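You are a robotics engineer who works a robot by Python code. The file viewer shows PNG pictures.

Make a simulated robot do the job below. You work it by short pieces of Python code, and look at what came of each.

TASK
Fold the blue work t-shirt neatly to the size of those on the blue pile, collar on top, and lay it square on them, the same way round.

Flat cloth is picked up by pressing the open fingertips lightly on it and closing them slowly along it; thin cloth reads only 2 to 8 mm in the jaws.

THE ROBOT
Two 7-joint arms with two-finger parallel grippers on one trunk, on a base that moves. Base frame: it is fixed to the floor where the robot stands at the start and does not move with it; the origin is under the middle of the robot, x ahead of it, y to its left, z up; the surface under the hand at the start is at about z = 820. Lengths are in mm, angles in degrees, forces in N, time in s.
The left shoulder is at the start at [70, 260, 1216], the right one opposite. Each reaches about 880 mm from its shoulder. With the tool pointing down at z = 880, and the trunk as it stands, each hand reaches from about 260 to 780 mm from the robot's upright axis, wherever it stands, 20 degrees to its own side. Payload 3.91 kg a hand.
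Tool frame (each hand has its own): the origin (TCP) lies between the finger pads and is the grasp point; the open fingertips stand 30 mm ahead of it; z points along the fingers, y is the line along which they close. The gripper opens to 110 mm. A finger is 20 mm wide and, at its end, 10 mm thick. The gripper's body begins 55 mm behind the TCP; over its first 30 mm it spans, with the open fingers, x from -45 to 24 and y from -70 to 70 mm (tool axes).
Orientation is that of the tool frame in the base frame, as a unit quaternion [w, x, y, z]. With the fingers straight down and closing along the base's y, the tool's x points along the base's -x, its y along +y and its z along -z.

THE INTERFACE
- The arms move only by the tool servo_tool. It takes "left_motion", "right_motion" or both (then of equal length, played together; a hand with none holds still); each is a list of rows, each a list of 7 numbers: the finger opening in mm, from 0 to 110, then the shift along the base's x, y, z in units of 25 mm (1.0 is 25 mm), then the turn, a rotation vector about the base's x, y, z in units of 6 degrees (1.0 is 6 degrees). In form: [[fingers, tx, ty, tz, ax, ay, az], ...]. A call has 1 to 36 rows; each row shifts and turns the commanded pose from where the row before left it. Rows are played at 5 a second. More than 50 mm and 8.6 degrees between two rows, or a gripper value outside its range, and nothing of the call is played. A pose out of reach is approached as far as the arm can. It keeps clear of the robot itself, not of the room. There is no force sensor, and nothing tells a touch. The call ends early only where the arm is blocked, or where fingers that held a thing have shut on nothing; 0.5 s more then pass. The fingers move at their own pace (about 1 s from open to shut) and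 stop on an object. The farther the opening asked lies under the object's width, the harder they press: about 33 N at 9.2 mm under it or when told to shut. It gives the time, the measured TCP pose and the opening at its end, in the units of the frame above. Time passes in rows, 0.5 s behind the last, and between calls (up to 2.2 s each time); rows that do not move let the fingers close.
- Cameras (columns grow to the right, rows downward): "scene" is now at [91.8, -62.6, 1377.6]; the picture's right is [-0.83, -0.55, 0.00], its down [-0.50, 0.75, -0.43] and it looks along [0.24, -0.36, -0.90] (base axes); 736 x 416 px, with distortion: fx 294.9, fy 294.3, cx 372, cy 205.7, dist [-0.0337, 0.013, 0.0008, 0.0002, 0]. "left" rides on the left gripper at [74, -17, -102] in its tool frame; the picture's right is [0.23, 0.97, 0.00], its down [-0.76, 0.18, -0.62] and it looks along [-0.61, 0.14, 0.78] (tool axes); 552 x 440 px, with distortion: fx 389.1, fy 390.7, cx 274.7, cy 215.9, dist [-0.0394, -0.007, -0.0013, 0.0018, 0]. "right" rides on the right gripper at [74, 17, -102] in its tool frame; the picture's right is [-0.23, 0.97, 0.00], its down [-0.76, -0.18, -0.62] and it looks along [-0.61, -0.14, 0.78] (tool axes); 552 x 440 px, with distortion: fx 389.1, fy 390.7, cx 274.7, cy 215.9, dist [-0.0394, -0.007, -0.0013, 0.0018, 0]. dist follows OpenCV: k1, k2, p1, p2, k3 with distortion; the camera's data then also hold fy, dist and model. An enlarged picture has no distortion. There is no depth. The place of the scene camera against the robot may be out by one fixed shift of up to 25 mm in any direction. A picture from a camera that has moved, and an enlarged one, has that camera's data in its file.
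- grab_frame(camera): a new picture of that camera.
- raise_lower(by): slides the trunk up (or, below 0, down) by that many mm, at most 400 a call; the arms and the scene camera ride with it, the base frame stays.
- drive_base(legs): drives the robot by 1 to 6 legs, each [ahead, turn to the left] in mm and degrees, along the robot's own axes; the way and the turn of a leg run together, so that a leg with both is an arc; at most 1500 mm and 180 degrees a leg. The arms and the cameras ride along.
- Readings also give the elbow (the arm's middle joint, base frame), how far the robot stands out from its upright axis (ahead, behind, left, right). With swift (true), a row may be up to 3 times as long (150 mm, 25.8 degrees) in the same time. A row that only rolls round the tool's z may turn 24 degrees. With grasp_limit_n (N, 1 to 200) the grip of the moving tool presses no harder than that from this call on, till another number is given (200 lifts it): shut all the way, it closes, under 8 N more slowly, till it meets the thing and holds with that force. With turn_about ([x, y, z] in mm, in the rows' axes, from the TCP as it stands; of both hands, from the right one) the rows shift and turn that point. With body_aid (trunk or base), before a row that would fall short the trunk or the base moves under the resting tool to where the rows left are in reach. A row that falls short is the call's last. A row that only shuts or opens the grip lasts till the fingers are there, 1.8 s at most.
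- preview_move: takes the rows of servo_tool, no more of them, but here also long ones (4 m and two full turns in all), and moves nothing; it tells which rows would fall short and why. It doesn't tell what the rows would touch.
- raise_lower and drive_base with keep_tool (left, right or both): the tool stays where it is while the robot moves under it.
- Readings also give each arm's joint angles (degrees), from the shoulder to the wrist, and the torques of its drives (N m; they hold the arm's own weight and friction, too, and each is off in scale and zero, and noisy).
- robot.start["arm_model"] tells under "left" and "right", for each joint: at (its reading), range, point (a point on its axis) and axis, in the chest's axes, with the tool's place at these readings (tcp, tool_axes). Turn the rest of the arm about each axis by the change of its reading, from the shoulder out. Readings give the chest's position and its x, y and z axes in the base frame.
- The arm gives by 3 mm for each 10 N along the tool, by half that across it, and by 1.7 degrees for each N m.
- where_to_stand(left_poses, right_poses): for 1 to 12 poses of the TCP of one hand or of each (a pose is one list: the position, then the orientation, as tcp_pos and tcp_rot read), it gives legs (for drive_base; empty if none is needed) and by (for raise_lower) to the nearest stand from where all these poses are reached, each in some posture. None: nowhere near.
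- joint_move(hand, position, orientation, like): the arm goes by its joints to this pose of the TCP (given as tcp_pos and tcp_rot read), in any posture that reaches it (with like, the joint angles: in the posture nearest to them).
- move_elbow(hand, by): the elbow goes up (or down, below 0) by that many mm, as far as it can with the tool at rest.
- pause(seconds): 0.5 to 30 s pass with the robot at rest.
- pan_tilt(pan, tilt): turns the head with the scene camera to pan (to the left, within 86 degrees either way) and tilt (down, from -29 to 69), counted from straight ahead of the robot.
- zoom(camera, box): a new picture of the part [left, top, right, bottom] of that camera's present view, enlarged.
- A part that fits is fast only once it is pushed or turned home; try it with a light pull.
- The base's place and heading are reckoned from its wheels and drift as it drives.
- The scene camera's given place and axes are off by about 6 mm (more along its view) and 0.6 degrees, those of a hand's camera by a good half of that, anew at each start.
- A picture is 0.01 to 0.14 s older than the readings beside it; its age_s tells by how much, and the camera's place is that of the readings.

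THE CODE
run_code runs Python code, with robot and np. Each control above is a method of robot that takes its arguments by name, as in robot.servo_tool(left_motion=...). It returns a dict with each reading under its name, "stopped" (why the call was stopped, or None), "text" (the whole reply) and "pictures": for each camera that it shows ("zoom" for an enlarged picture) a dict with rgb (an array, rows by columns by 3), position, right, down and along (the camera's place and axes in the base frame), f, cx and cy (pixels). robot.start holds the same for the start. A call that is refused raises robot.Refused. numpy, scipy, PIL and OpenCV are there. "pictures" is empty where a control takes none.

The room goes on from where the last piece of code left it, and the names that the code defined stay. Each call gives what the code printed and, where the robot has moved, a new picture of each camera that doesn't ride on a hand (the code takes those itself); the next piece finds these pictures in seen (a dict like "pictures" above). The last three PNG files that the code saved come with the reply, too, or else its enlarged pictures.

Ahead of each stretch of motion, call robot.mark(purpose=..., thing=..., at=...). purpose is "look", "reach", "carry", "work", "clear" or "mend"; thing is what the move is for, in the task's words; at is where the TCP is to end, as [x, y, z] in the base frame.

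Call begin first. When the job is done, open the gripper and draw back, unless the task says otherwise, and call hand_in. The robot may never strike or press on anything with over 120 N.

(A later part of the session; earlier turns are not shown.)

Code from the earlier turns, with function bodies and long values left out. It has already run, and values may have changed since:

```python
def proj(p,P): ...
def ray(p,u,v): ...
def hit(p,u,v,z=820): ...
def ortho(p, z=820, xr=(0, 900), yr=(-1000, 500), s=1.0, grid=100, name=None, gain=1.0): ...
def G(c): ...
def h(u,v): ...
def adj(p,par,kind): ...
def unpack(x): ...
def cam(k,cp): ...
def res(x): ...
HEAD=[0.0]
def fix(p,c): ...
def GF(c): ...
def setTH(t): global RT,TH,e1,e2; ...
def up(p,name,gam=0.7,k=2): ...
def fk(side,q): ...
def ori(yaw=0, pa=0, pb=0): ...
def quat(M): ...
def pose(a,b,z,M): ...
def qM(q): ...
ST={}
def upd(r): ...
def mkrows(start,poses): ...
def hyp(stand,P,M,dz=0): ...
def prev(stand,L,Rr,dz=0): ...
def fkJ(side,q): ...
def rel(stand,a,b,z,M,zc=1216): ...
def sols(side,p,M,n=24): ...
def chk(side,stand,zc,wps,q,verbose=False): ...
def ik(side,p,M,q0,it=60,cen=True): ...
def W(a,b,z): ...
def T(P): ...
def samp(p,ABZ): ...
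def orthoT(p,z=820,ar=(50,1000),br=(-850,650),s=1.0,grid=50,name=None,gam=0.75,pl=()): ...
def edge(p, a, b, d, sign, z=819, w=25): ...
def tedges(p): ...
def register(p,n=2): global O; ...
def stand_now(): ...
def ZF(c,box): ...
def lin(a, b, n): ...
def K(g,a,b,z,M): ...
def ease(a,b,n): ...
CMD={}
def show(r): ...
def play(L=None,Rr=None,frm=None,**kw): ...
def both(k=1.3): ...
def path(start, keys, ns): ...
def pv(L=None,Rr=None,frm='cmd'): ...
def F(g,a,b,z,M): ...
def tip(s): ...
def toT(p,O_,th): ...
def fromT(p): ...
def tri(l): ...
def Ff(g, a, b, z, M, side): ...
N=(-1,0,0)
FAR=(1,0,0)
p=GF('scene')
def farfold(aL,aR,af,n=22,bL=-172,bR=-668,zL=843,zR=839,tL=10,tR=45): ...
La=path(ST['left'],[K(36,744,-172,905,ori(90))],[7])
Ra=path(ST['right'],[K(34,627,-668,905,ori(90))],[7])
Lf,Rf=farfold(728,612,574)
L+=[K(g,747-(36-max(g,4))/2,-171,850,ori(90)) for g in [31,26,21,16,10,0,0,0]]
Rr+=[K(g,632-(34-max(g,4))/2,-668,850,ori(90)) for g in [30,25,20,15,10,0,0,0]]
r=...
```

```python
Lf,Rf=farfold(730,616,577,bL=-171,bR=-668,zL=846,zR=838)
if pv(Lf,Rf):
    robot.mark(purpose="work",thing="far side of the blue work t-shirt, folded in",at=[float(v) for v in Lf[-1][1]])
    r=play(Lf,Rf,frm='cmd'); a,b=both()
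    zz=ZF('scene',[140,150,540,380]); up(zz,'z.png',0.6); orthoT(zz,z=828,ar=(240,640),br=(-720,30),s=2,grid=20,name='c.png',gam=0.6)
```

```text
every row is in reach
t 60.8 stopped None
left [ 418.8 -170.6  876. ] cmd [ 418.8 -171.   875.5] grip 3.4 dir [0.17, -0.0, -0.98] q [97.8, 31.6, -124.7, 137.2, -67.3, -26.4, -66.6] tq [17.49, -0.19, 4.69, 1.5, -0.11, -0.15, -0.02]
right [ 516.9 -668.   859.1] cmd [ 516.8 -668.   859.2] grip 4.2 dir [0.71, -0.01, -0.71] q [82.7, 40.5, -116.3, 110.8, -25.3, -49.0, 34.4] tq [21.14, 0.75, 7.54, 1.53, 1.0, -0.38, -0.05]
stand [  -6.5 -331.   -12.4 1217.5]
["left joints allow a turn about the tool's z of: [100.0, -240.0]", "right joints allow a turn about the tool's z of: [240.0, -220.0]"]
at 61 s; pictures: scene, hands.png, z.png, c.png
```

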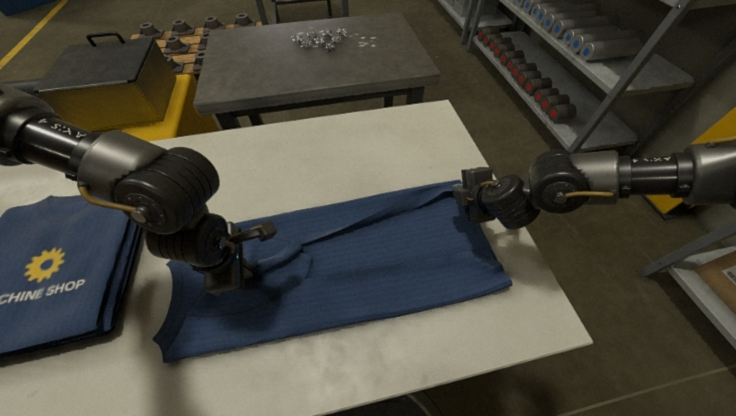

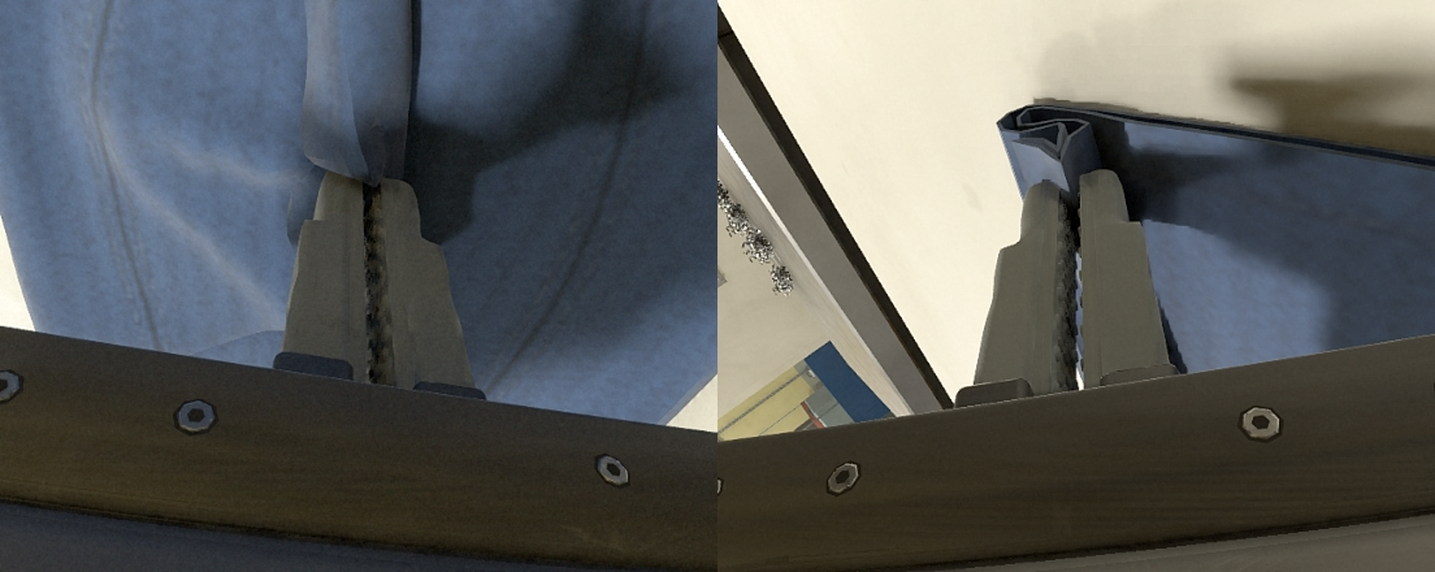

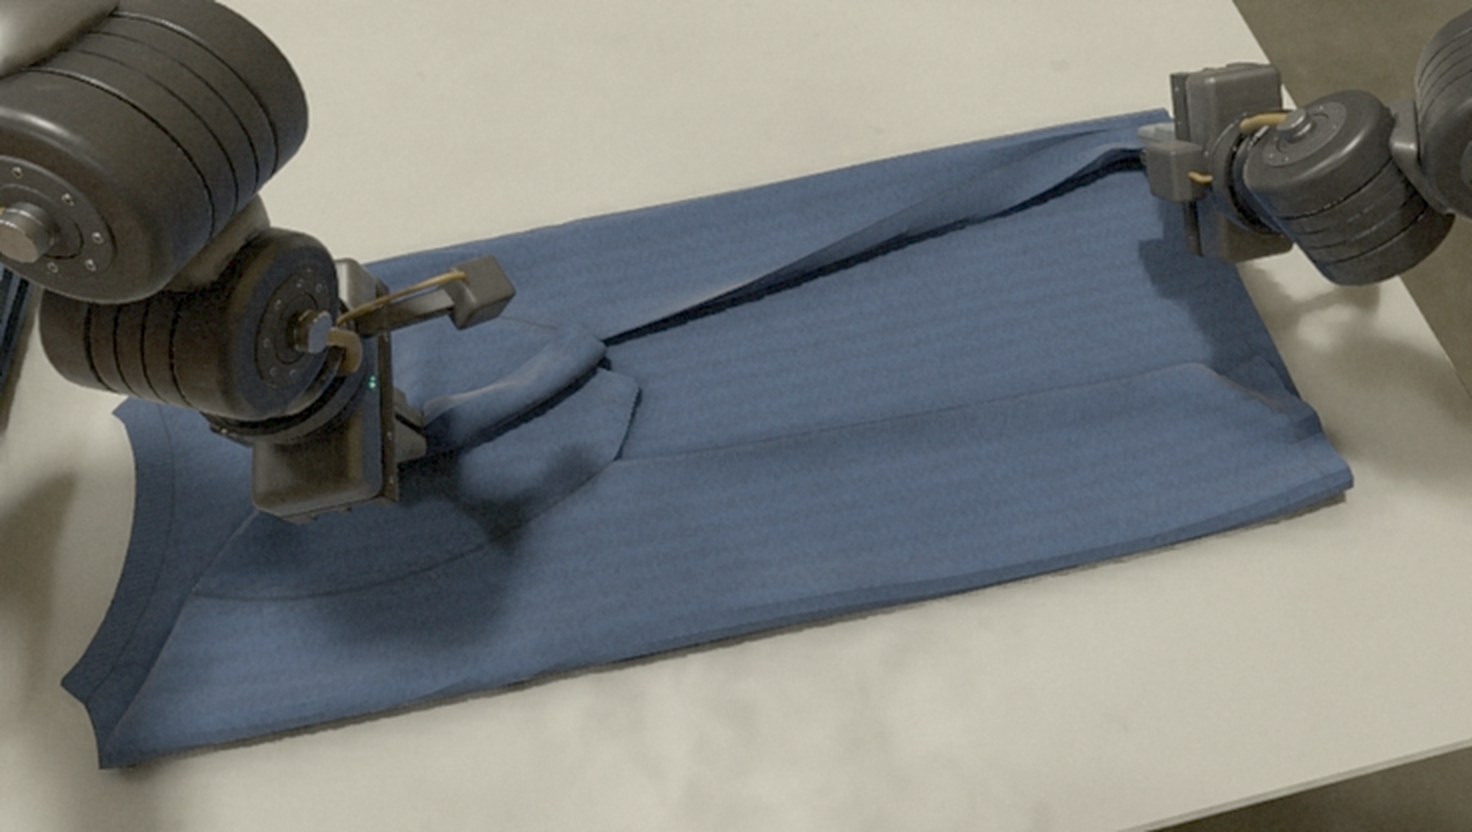

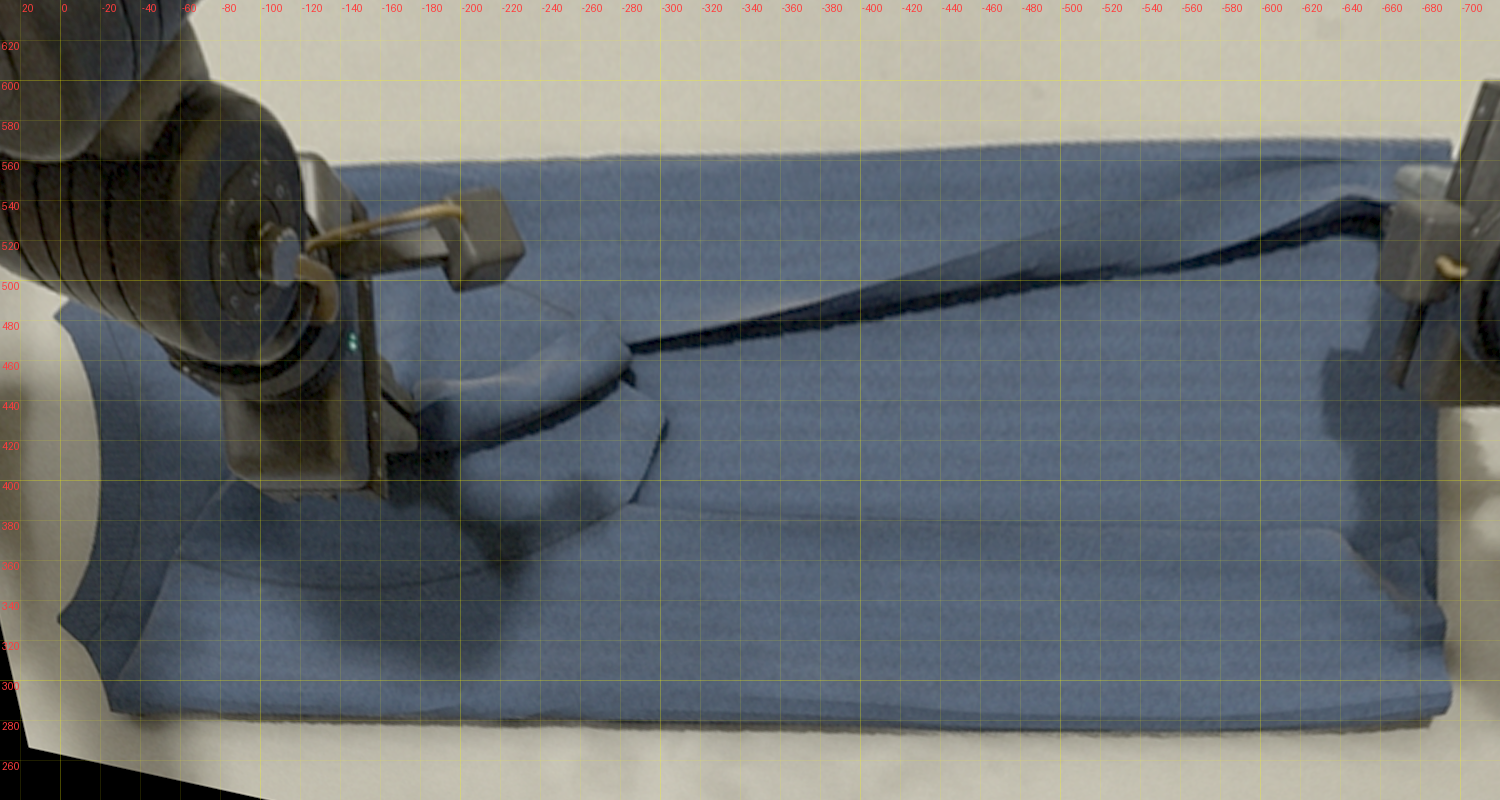

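```python
Rr=path(CMD['right'],[F(0,519,-668,839,ori(90,45))],[3])
Rr+=[Ff(g,517-i*2,-668,838,ori(90,45-3*i),N) for i,g in enumerate([12,22,32,40])]
Rr+=path(Rr[-1],[Ff(40,470,-668,837,ori(90,14),N),Ff(40,430,-668,840,ori(90,6),N),Ff(40,425,-668,885,ori(90,0),N)],[4,3,3])
L=[CMD['left']]*3+[Ff(g,426,-171,846,ori(90,10-2*i),FAR) for i,g in enumerate([12,24,36,48])]
L+=path(L[-1],[Ff(48,424,-171,875,ori(88,2),FAR),Ff(40,450,-171,895,ori(100,0),FAR),Ff(20,485,-171,890,ori(113,-2),FAR)],[3,3,4])
if pv(L,Rr):
    robot.mark(purpose="clear",thing="far side of the blue work t-shirt",at=[float(v) for v in L[-1][1]])
    r=play(L,Rr,frm='cmd'); a,b=both()
    zz=ZF('scene',[140,150,540,380]); up(zz,'z.png',0.6); orthoT(zz,z=828,ar=(240,640),br=(-720,30),s=2,grid=20,name='c.png',gam=0.6)
```

```text
every row is in reach
t 65.4 stopped None
left [ 476.7 -174.3  920.4] cmd [ 476.8 -174.9  920.3] grip 19.9 dir [-0.03, -0.0, -1.0] q [104.4, 36.4, -119.8, 121.0, -65.9, 1.3, -63.2] tq [18.16, -1.1, 5.91, 0.04, 0.01, -0.05, 0.08]
right [ 445.1 -668.   915.4] cmd [ 445. -668.  915.] grip 40.3 dir [-0.0, -0.0, -1.0] q [99.0, 30.5, -113.1, 103.5, -70.4, 3.5, 59.9] tq [23.33, -1.75, 6.97, -0.89, -0.15, -0.05, -0.06]
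stand [  -6.6 -330.6  -12.4 1217.7]
["left joints allow a turn about the tool's z of: [110.0, -230.0]", "right joints allow a turn about the tool's z of: [110.0, -240.0]"]
at 65 s; pictures: scene, hands.png, z.png, c.png
```

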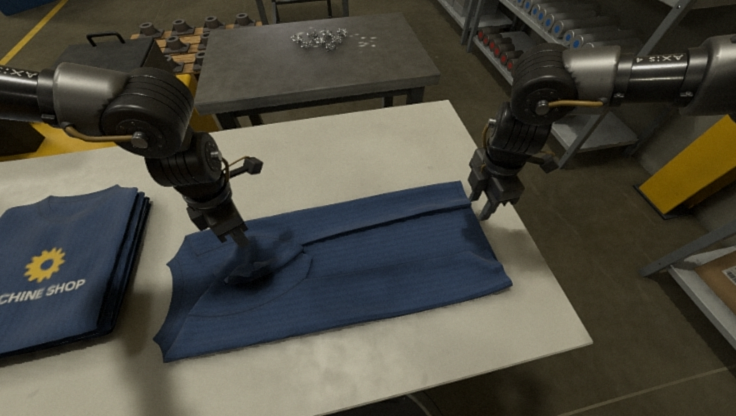

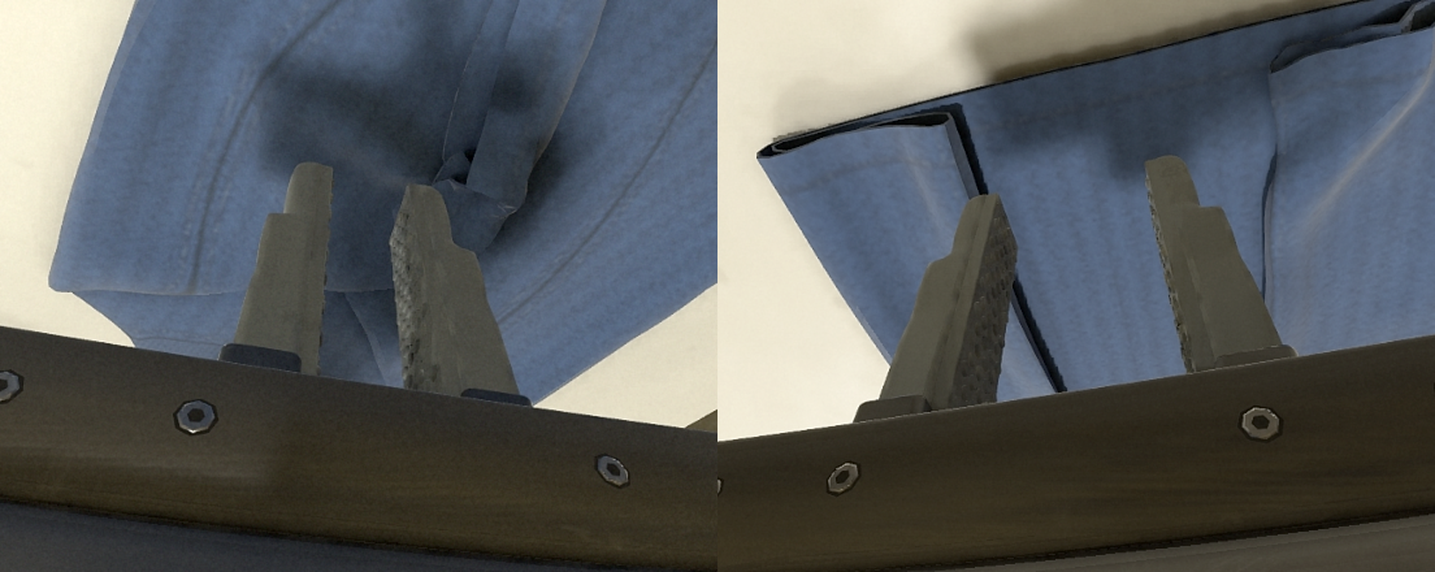

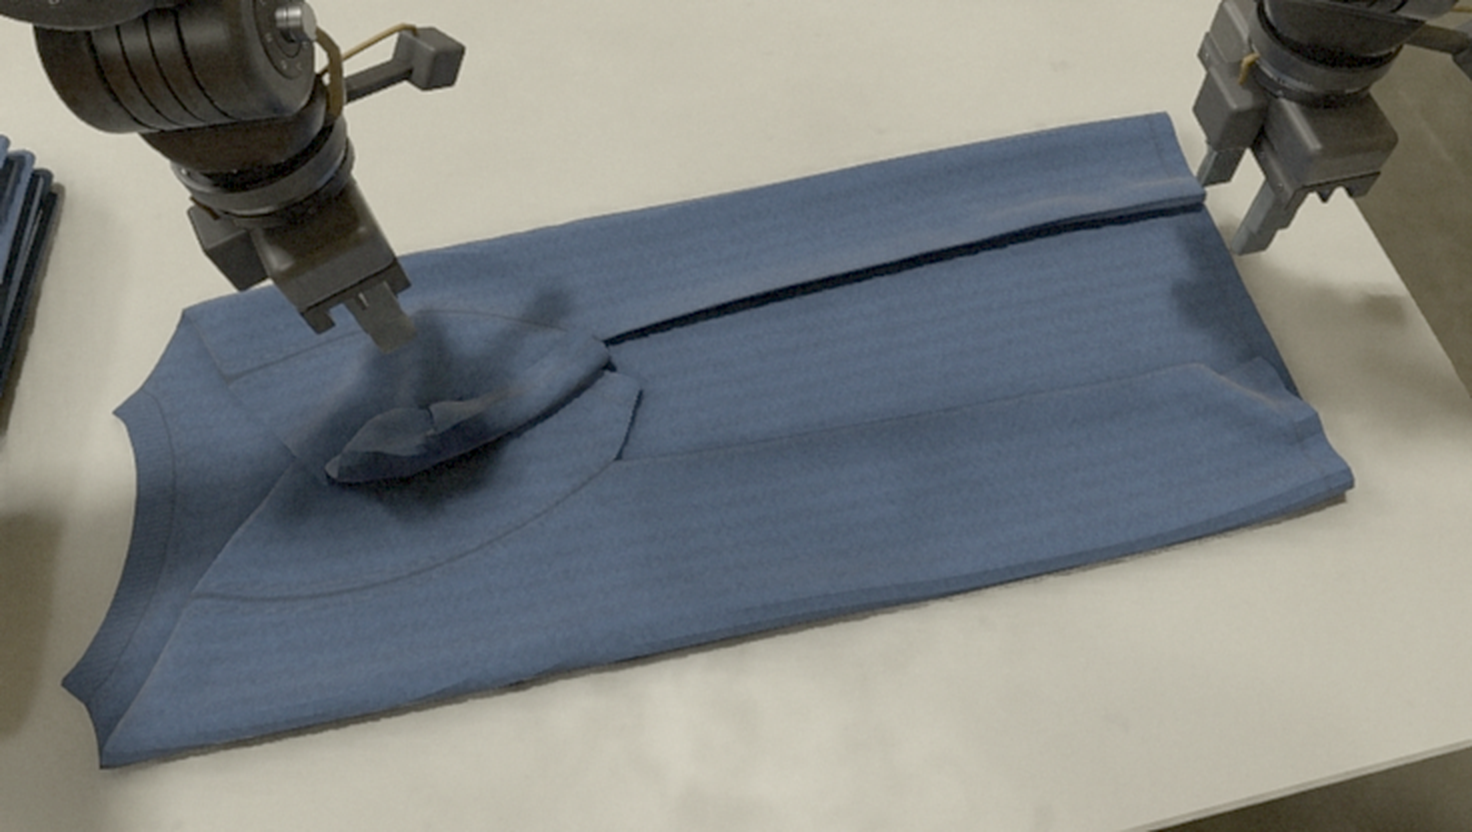

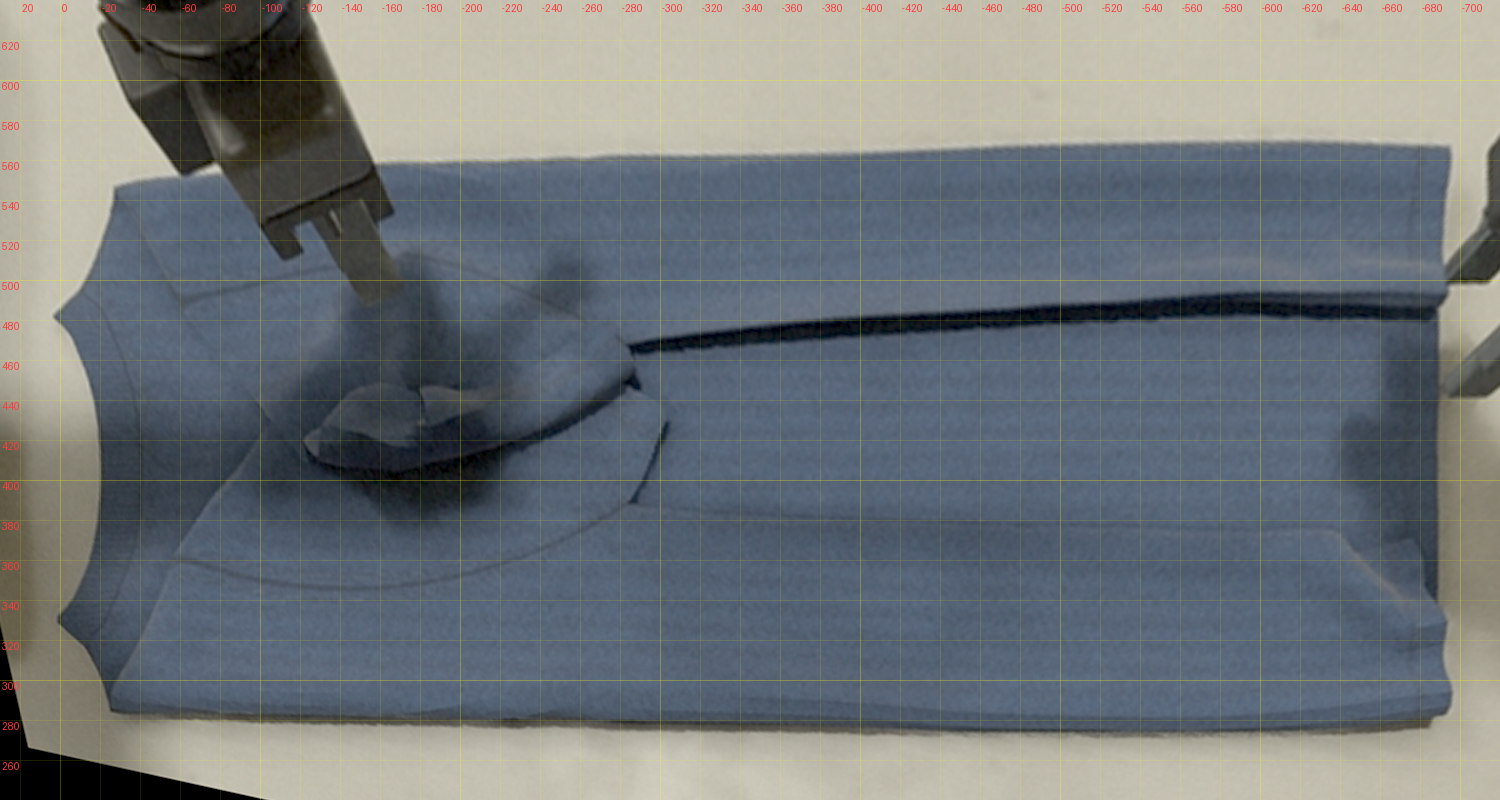

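```python
Ml=ori(110,-2)
L=path(CMD['left'],[Ff(12,474,-166,842,Ml,FAR),Ff(12,474,-166,826,Ml,FAR)],[4,3]); L+=[L[-1]]
L+=[Ff(g,474,-166,826,Ml,FAR) for g in [24,36,48,60,72,84,96,108,108]]
L+=path(L[-1],[Ff(108,474,-166,838,Ml,FAR),Ff(100,490,-185,905,ori(118,0),FAR)],[2,3])
Rr=ease(CMD['right'],K(44,325,-657,925,ori(180)),len(L))
if pv(L,Rr):
    robot.mark(purpose="work",thing="far cuff of the blue work t-shirt, smoothed",at=[float(v) for v in L[-1][1]])
    r=play(L,Rr,frm='cmd'); a,b=both()
    zz=ZF('scene',[140,150,540,380]); up(zz,'z.png',0.6); orthoT(zz,z=830,ar=(240,640),br=(-720,30),s=2,grid=20,name='c.png',gam=0.6)
```

```text
every row is in reach
t 70.4 stopped None
left [ 445.5 -207.8  935.4] cmd [ 445.9 -208.5  935. ] grip 100.1 dir [0.0, -0.0, -1.0] q [105.9, 30.9, -118.3, 128.0, -65.9, -1.2, -46.3] tq [17.88, -1.38, 5.67, -0.27, -0.03, -0.15, -0.02]
right [ 324.6 -656.7  925.4] cmd [ 325. -657.  925.] grip 43.1 dir [0.0, -0.0, -1.0] q [104.1, 36.3, -118.3, 132.7, -67.9, -4.9, -9.7] tq [19.25, -2.14, 5.92, 0.52, -0.24, -0.17, -0.01]
stand [  -6.6 -330.7  -12.4 1218.9]
["left joints allow a turn about the tool's z of: [120.0, -210.0]", "right joints allow a turn about the tool's z of: [180.0, -160.0]"]
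at 70 s; pictures: scene, hands.png, z.png, c.png
```

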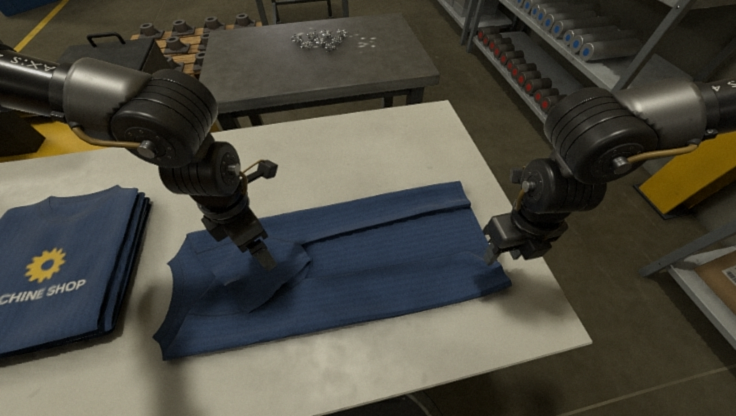

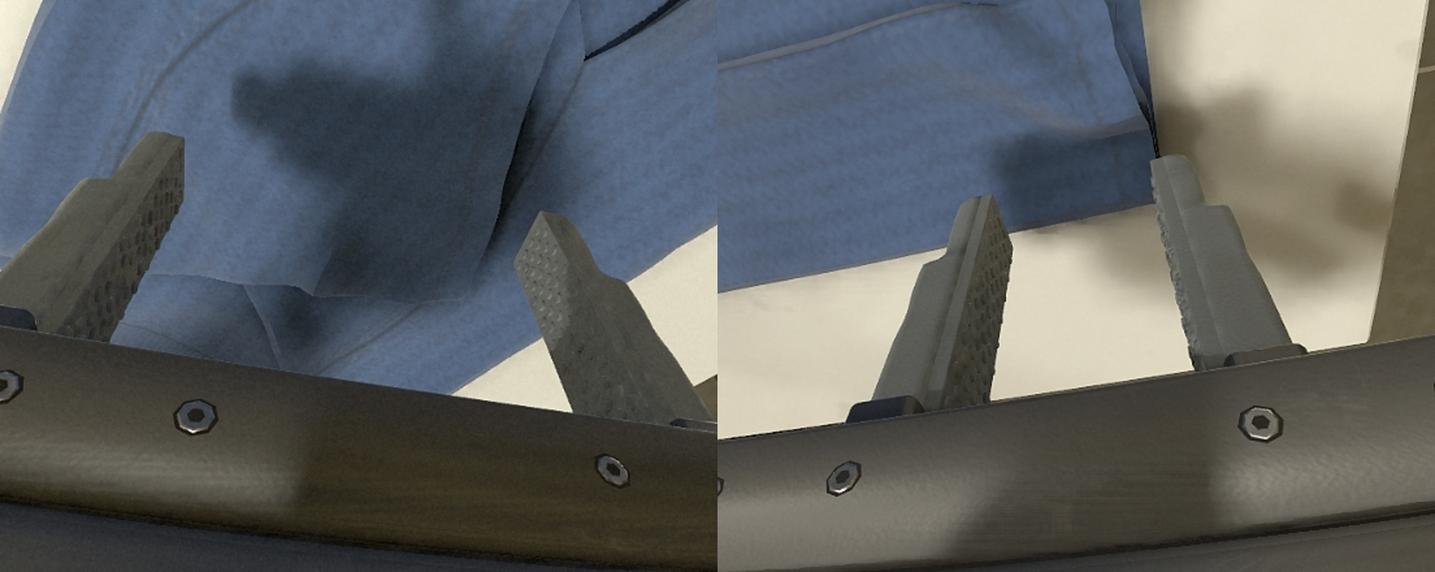

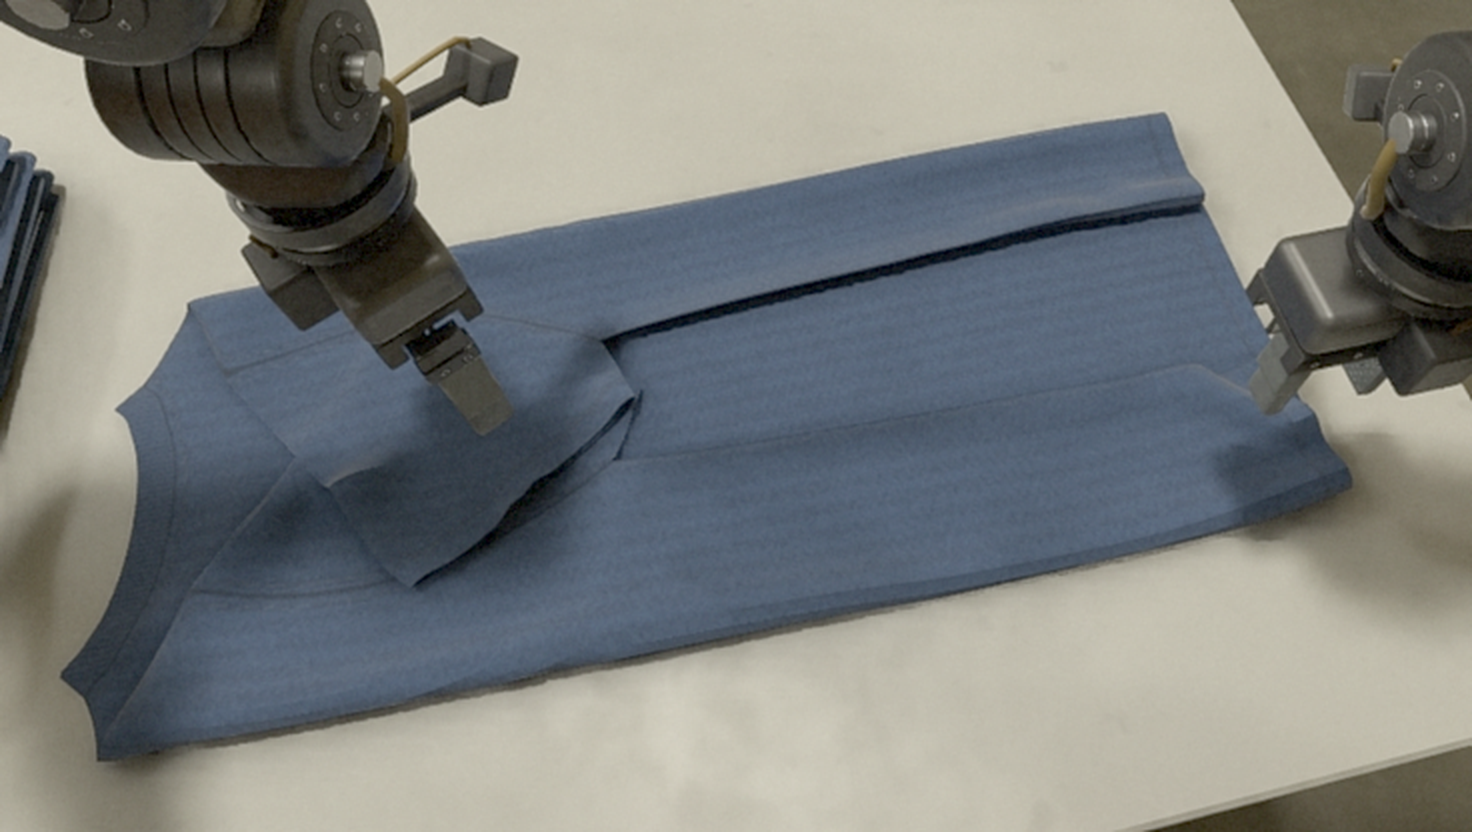

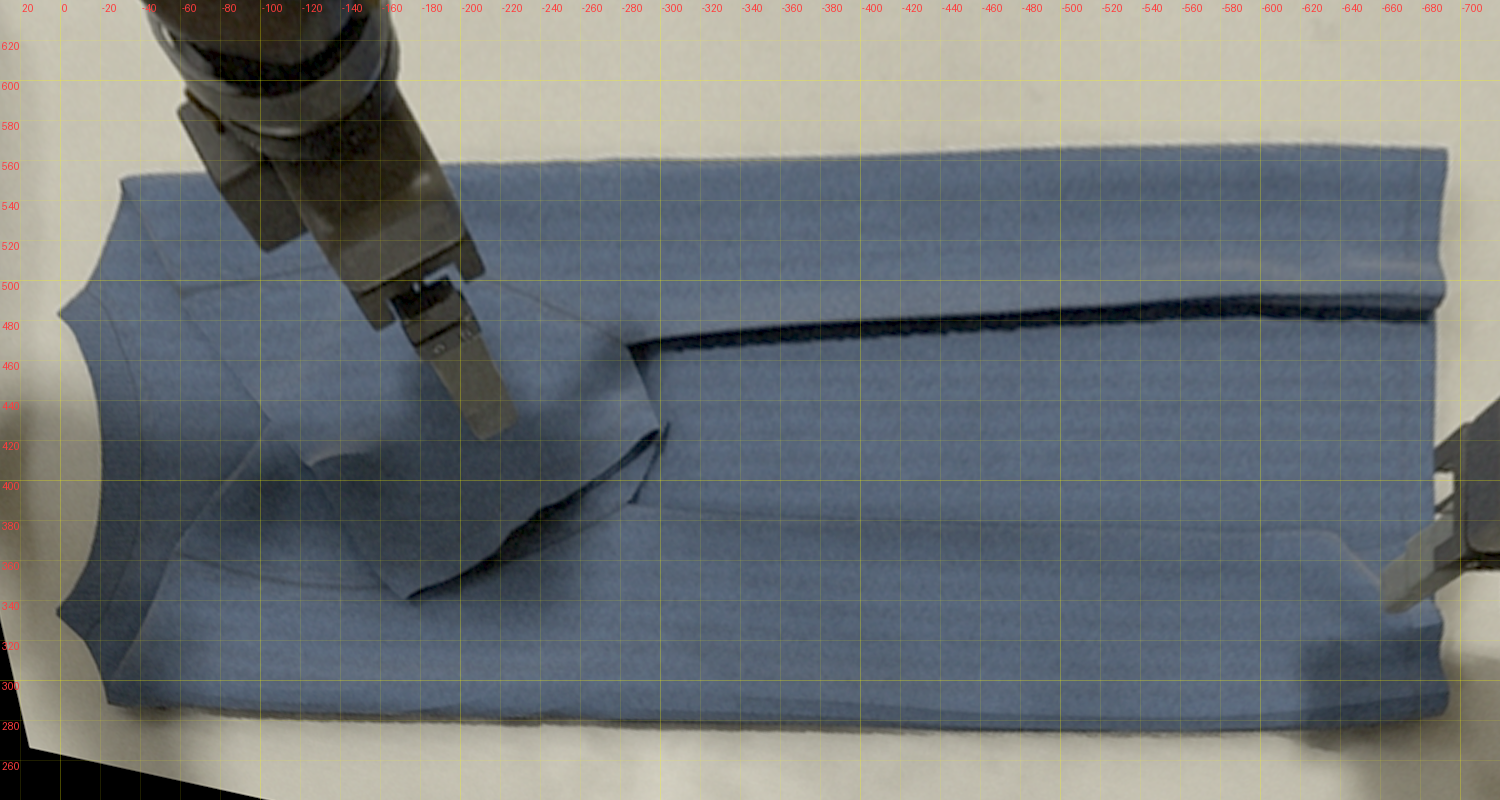

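```python
robot.mark(purpose="reach",thing="hem of the blue work t-shirt",at=[float(v) for v in W(522,-656,855)])
r=upd(robot.drive_base(legs=[[0,-16]],keep_tool='right')); CMD.clear(); print(r['stopped'])
HEAD[0]=r['robot x, y, heading'][2]
p=GF('scene'); register(p); show(r)
La=ease(ST['left'],K(44,522,-656,905,ori(180)),11); Ra=ease(ST['right'],K(44,318,-656,905,ori(180)),11)
pv(La+[K(44,522,-656,852,ori(180))],Ra+[K(44,318,-656,852,ori(180))],frm='st')
orthoT(p,z=830,ar=(240,640),br=(-820,30),s=1.7,grid=20,name='c.png',gam=0.6)
```

```text
None
reg [-15.4  -4.    0. ] -11.69 20 16 9 med 0.46
t 73.7 stopped None
left [ 464.9 -335.1  935.3] cmd None grip 100.1 dir [0.0, -0.0, -1.0] q [106.1, 31.1, -117.7, 128.1, -66.4, -0.7, -45.9] tq [18.69, -1.55, 5.69, -0.25, -0.09, 0.04, 0.0]
right [ 327.7 -655.3  924.7] cmd None grip 43.1 dir [-0.0, -0.0, -1.0] q [102.6, 17.0, -114.3, 115.6, -66.7, 2.4, -21.7] tq [22.33, -0.28, 7.03, -0.13, -0.06, -0.14, -0.02]
stand [  -4.1 -329.   -28.4 1215.7]
every row is in reach
at 74 s; pictures: scene, c.png
```

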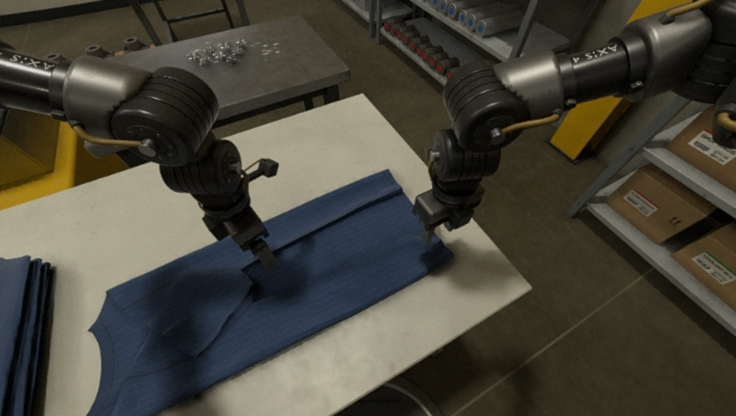

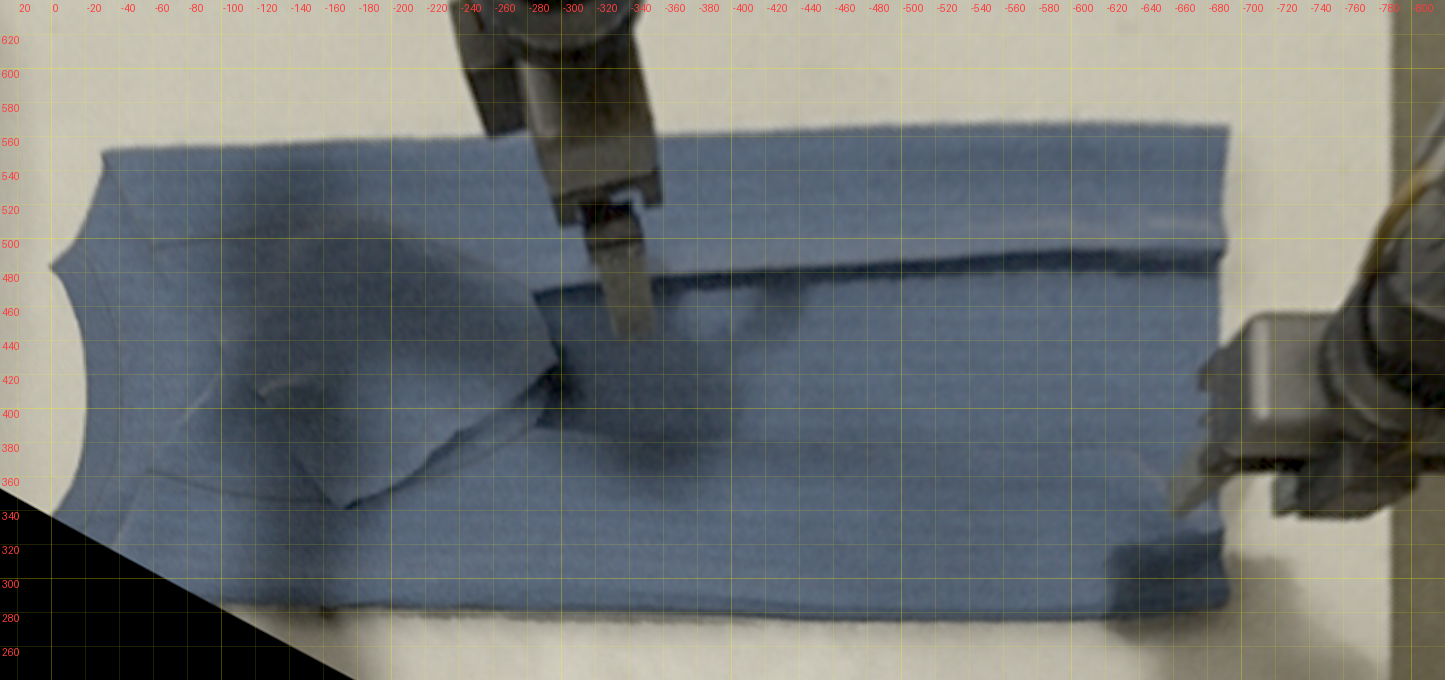

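```python
r=play(La,Ra); a,b=both()
orthoT(a,z=828,ar=(440,600),br=(-730,-570),s=5,grid=10,name='a.png'); orthoT(b,z=828,ar=(250,410),br=(-730,-570),s=5,grid=10,name='b.png')
```

```text
Traceback (most recent call last):
  File "code39", line 2, in <module>
    r=play(La,Ra); a,b=both()
  File "code19", line 17, in play
    r=upd(robot.servo_tool(**a,**kw)); show(r)
          ~~~~~~~~~~~~~~~~^^^^^^^^^^
Refused: row 5 steps farther than a row can; nothing moved
at 74 s; pictures: scene
```

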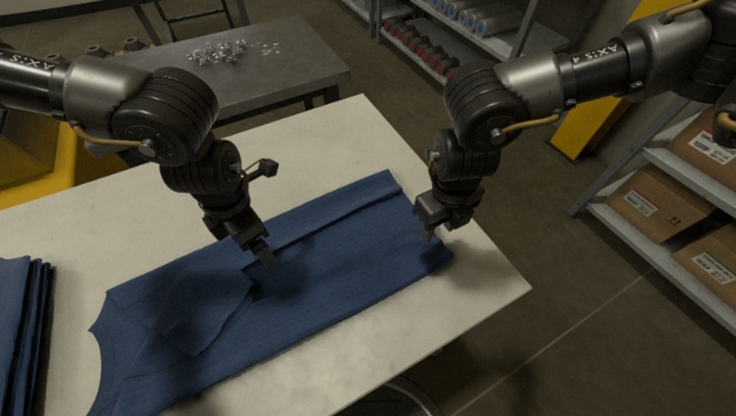

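```python
La=ease(ST['left'],K(44,522,-656,905,ori(180)),13); Ra=ease(ST['right'],K(44,318,-656,905,ori(180)),13)
r=play(La,Ra); a,b=both()
orthoT(a,z=828,ar=(440,600),br=(-730,-570),s=5,grid=10,name='a.png'); orthoT(b,z=828,ar=(250,410),br=(-730,-570),s=5,grid=10,name='b.png')
```

```text
t 76.7 stopped None
left [ 521.6 -655.7  905.1] cmd [ 522. -656.  905.] grip 44.1 dir [-0.0, -0.0, -1.0] q [91.7, -23.0, -127.2, 29.7, -70.6, 33.3, -3.5] tq [22.83, 0.66, 1.99, -3.43, 0.02, -0.16, 0.06]
right [ 317.8 -655.3  905.8] cmd [ 318. -656.  905.] grip 43.1 dir [-0.0, -0.0, -1.0] q [100.2, 17.4, -115.3, 116.6, -66.1, -0.8, -21.3] tq [21.73, -0.45, 6.84, -0.18, -0.15, -0.21, -0.01]
stand [  -4.3 -328.7  -28.4 1216.4]
["left joints allow a turn about the tool's z of: [190.0, -180.0]", "right joints allow a turn about the tool's z of: [190.0, -150.0]"]
at 77 s; pictures: scene, hands.png, a.png, b.png
```

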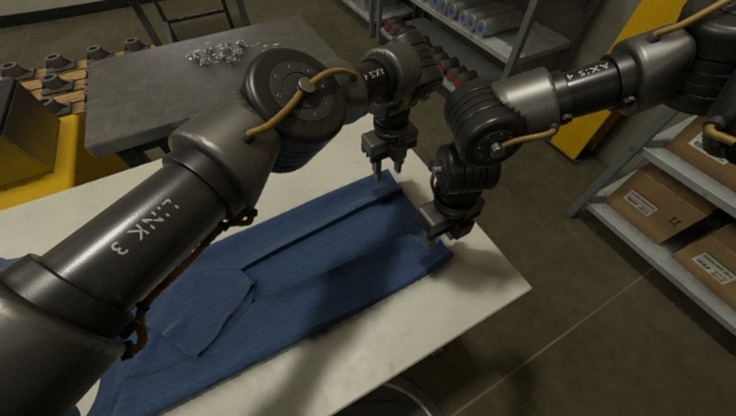

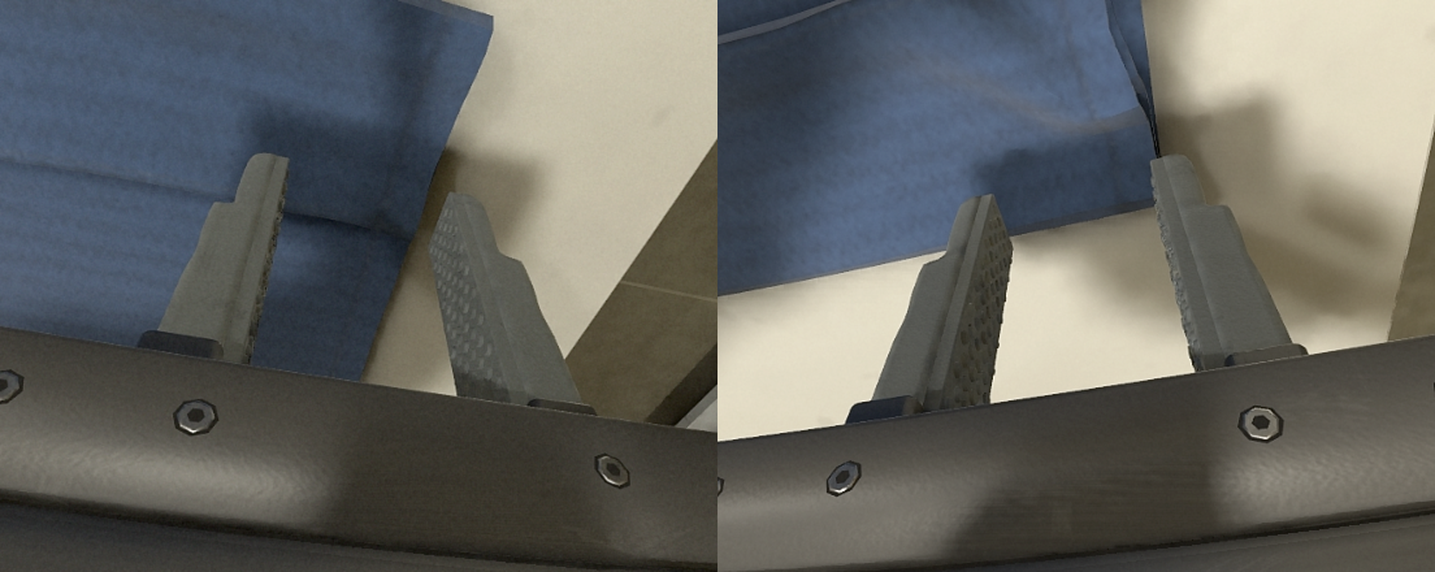

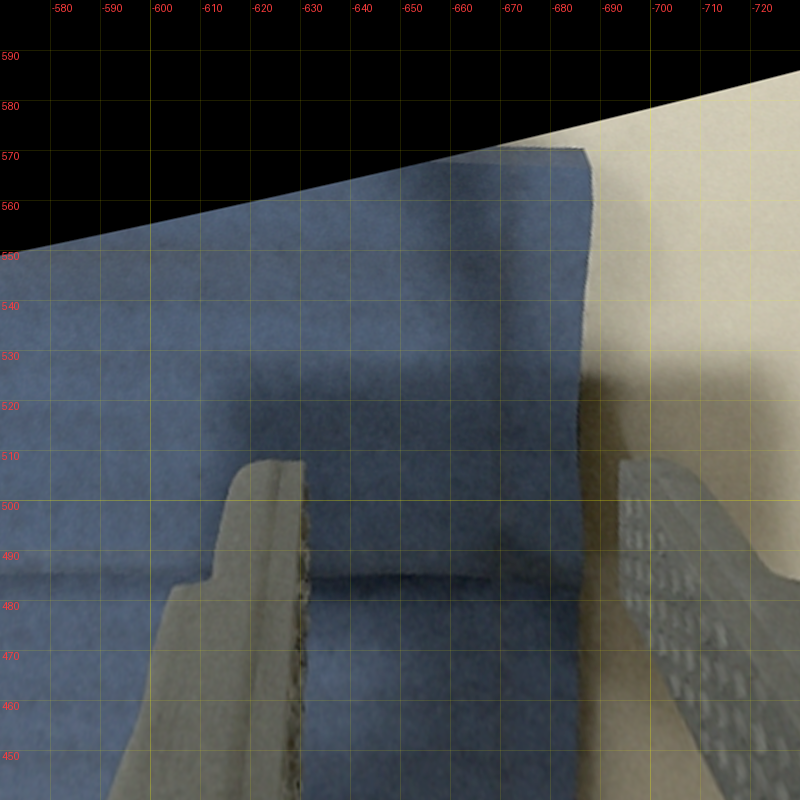

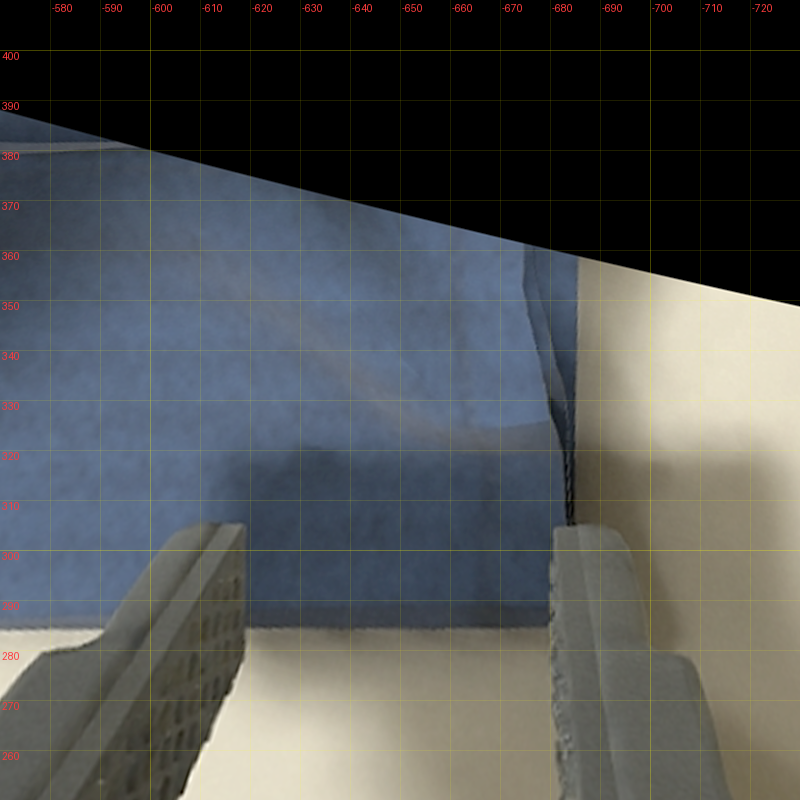

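```python
M=ori(180)
L=path(CMD['left'],[K(42,523,-653,863,M),K(42,523,-653,852.3,M)],[4,3]); Rr=path(CMD['right'],[K(42,320,-651,863,M),K(42,320,-651,852.3,M)],[4,3])
L+=[L[-1]]; Rr+=[Rr[-1]]
gs=[37,32,27,22,17,12,0,0,0]
L+=[K(g,523,-653+(42-max(g,8))/2,852.3,M) for g in gs]; Rr+=[K(g,320,-651+(42-max(g,8))/2,852.3,M) for g in gs]
if pv(L,Rr):
    robot.mark(purpose="work",thing="hem of the blue work t-shirt",at=[float(v) for v in L[-1][1]])
    r=play(L,Rr,frm='cmd'); _=both()
```

```text
every row is in reach
t 80.2 stopped None
left [ 521.9 -636.9  855.1] cmd [ 523.  -636.   852.3] grip 4.4 dir [0.0, -0.01, -1.0] q [89.5, -17.4, -127.4, 41.4, -62.5, 26.4, 4.1] tq [20.32, 0.67, 1.67, -2.04, -0.51, 0.01, 0.02]
right [ 320.3 -634.4  855. ] cmd [ 320.  -634.   852.3] grip 8.4 dir [-0.0, -0.01, -1.0] q [93.5, 13.5, -117.1, 112.3, -64.7, -6.4, -21.7] tq [19.48, -1.57, 5.8, 0.82, 0.33, 0.0, 0.01]
stand [  -5.3 -328.1  -28.4 1216.5]
["left joints allow a turn about the tool's z of: [190.0, -190.0]", "right joints allow a turn about the tool's z of: [190.0, -150.0]"]
at 80 s; pictures: scene, hands.png
```

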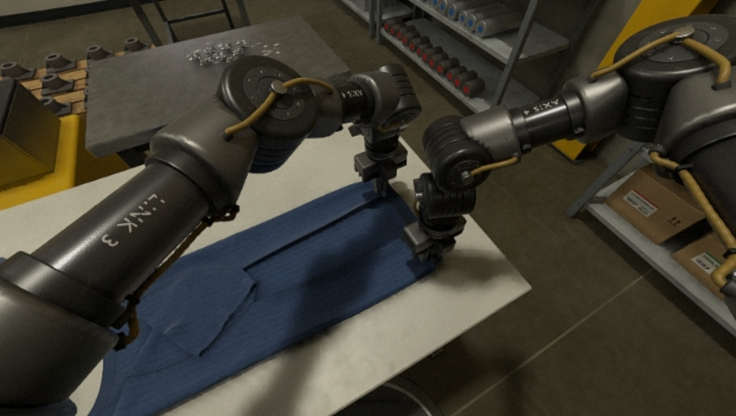

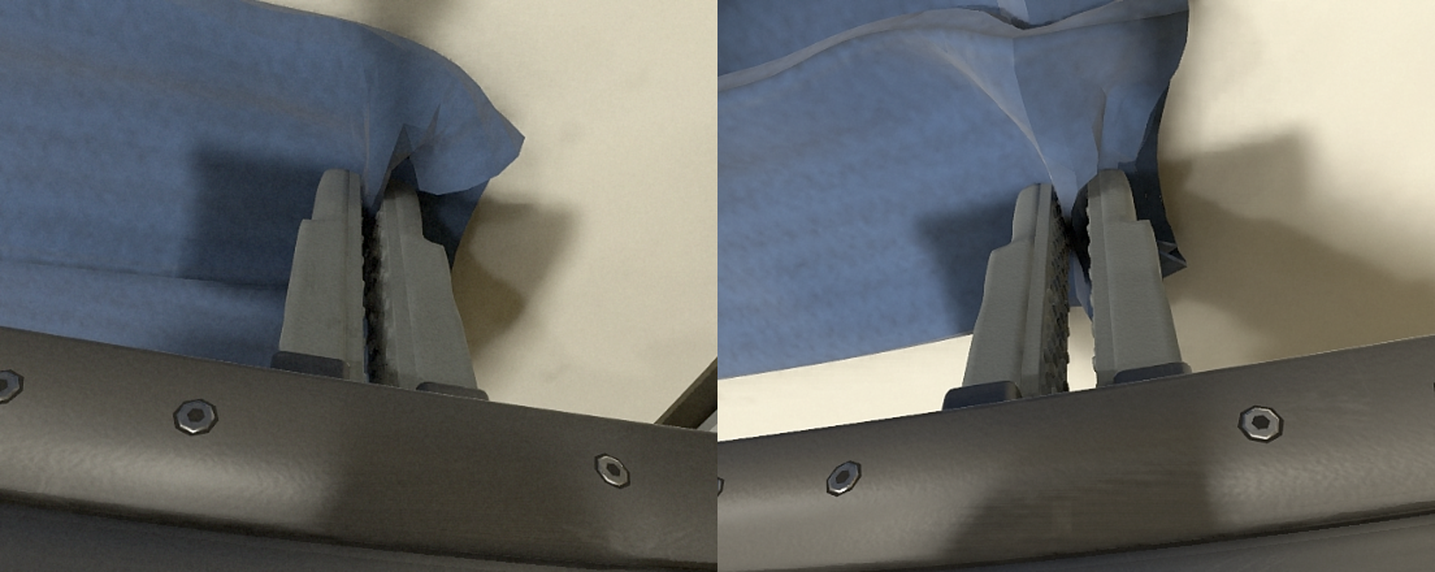

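```python
PB=(0,1,0); MB=(0,-1,0)
def pinb(g,pb,z=823.6): return Ff(g,523,-632,z,ori(180,0,pb),PB)
L=[pinb(18,0,826),pinb(32,0,827),pinb(46,1,827),pinb(60,3,827),pinb(60,5,825),pinb(60,5.2),pinb(60,5.2)]
for g in [55,50,45,40,35,30,24,18,12,0,0,0]:
    k=pinb(max(g,9),min(10,np.degrees(np.arcsin(5.4/max(g,9))))); L.append((g,)+k[1:])
if pv(L):
    robot.mark(purpose="mend",thing="hem of the blue work t-shirt, gripped through all layers",at=[float(v) for v in L[-1][1]])
    r=play(L,None,frm='cmd'); _=both()
```

```text
left hand would fall short: row 4, 5 (row 4: joint 2, 3 at its end (1 is at the shoulder); short by 10.0 mm and 2.0 degrees; another posture of the arm reaches the last pose; with body_aid the robot looks for a place from which the rows are in reach)
at 80 s; pictures: scene
```

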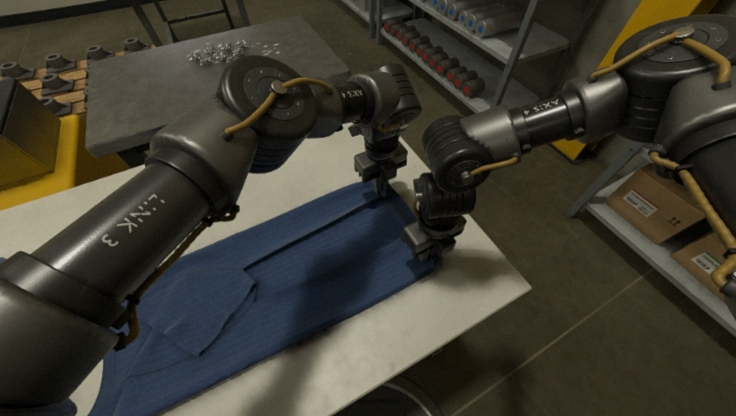

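```python
def pinb(g,pb,z=824.0,pa=6): return Ff(g,522,-632,z,ori(180,pa,pb),PB)
L=[pinb(18,0,826,2),pinb(32,0,827,4),pinb(46,1,827),pinb(58,3,827),pinb(58,5,825),pinb(58,5.3),pinb(58,5.3)]
for g in [54,50,45,40,35,30,24,18,12,0,0,0]:
    k=pinb(max(g,9),min(10,np.degrees(np.arcsin(5.4/max(g,9))))); L.append((g,)+k[1:])
if pv(L):
    robot.mark(purpose="mend",thing="hem of the blue work t-shirt, gripped through all layers",at=[float(v) for v in L[-1][1]])
    r=play(L[:7],None,frm='cmd'); a=GF('left'); up(a,'a.png')
```

```text
left hand would fall short: row 4, 5 (row 4: joint 2 at its end (1 is at the shoulder); short by 7.0 mm and 2.0 degrees; another posture of the arm reaches the last pose; with body_aid the robot looks for a place from which the rows are in reach)
at 80 s; pictures: scene
```

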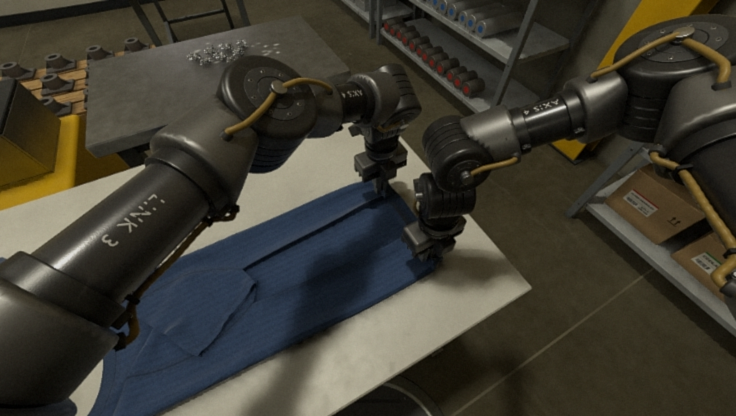

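```python
for PA in (10,14,18):
    def pinb(g,pb,z=None,pa=None):
        pa=PA if pa is None else pa
        return Ff(g,522,-632,(823.6 if z is None else z)+9*np.sin(np.radians(pa)),ori(180,pa,pb),PB)
    L=[pinb(18,0,826,PA/3),pinb(32,0,827,2*PA/3),pinb(46,1,827),pinb(58,3,827),pinb(58,5,825),pinb(58,5.3),pinb(58,5.3)]
    for g in [54,50,45,40,35,30,24,18,12,0,0,0]:
        k=pinb(max(g,9),min(10,np.degrees(np.arcsin(5.4/max(g,9))))); L.append((g,)+k[1:])
    print(PA,end=' ')
    if pv(L): break
```

```text
10 every row is in reach
at 80 s; pictures: scene
```

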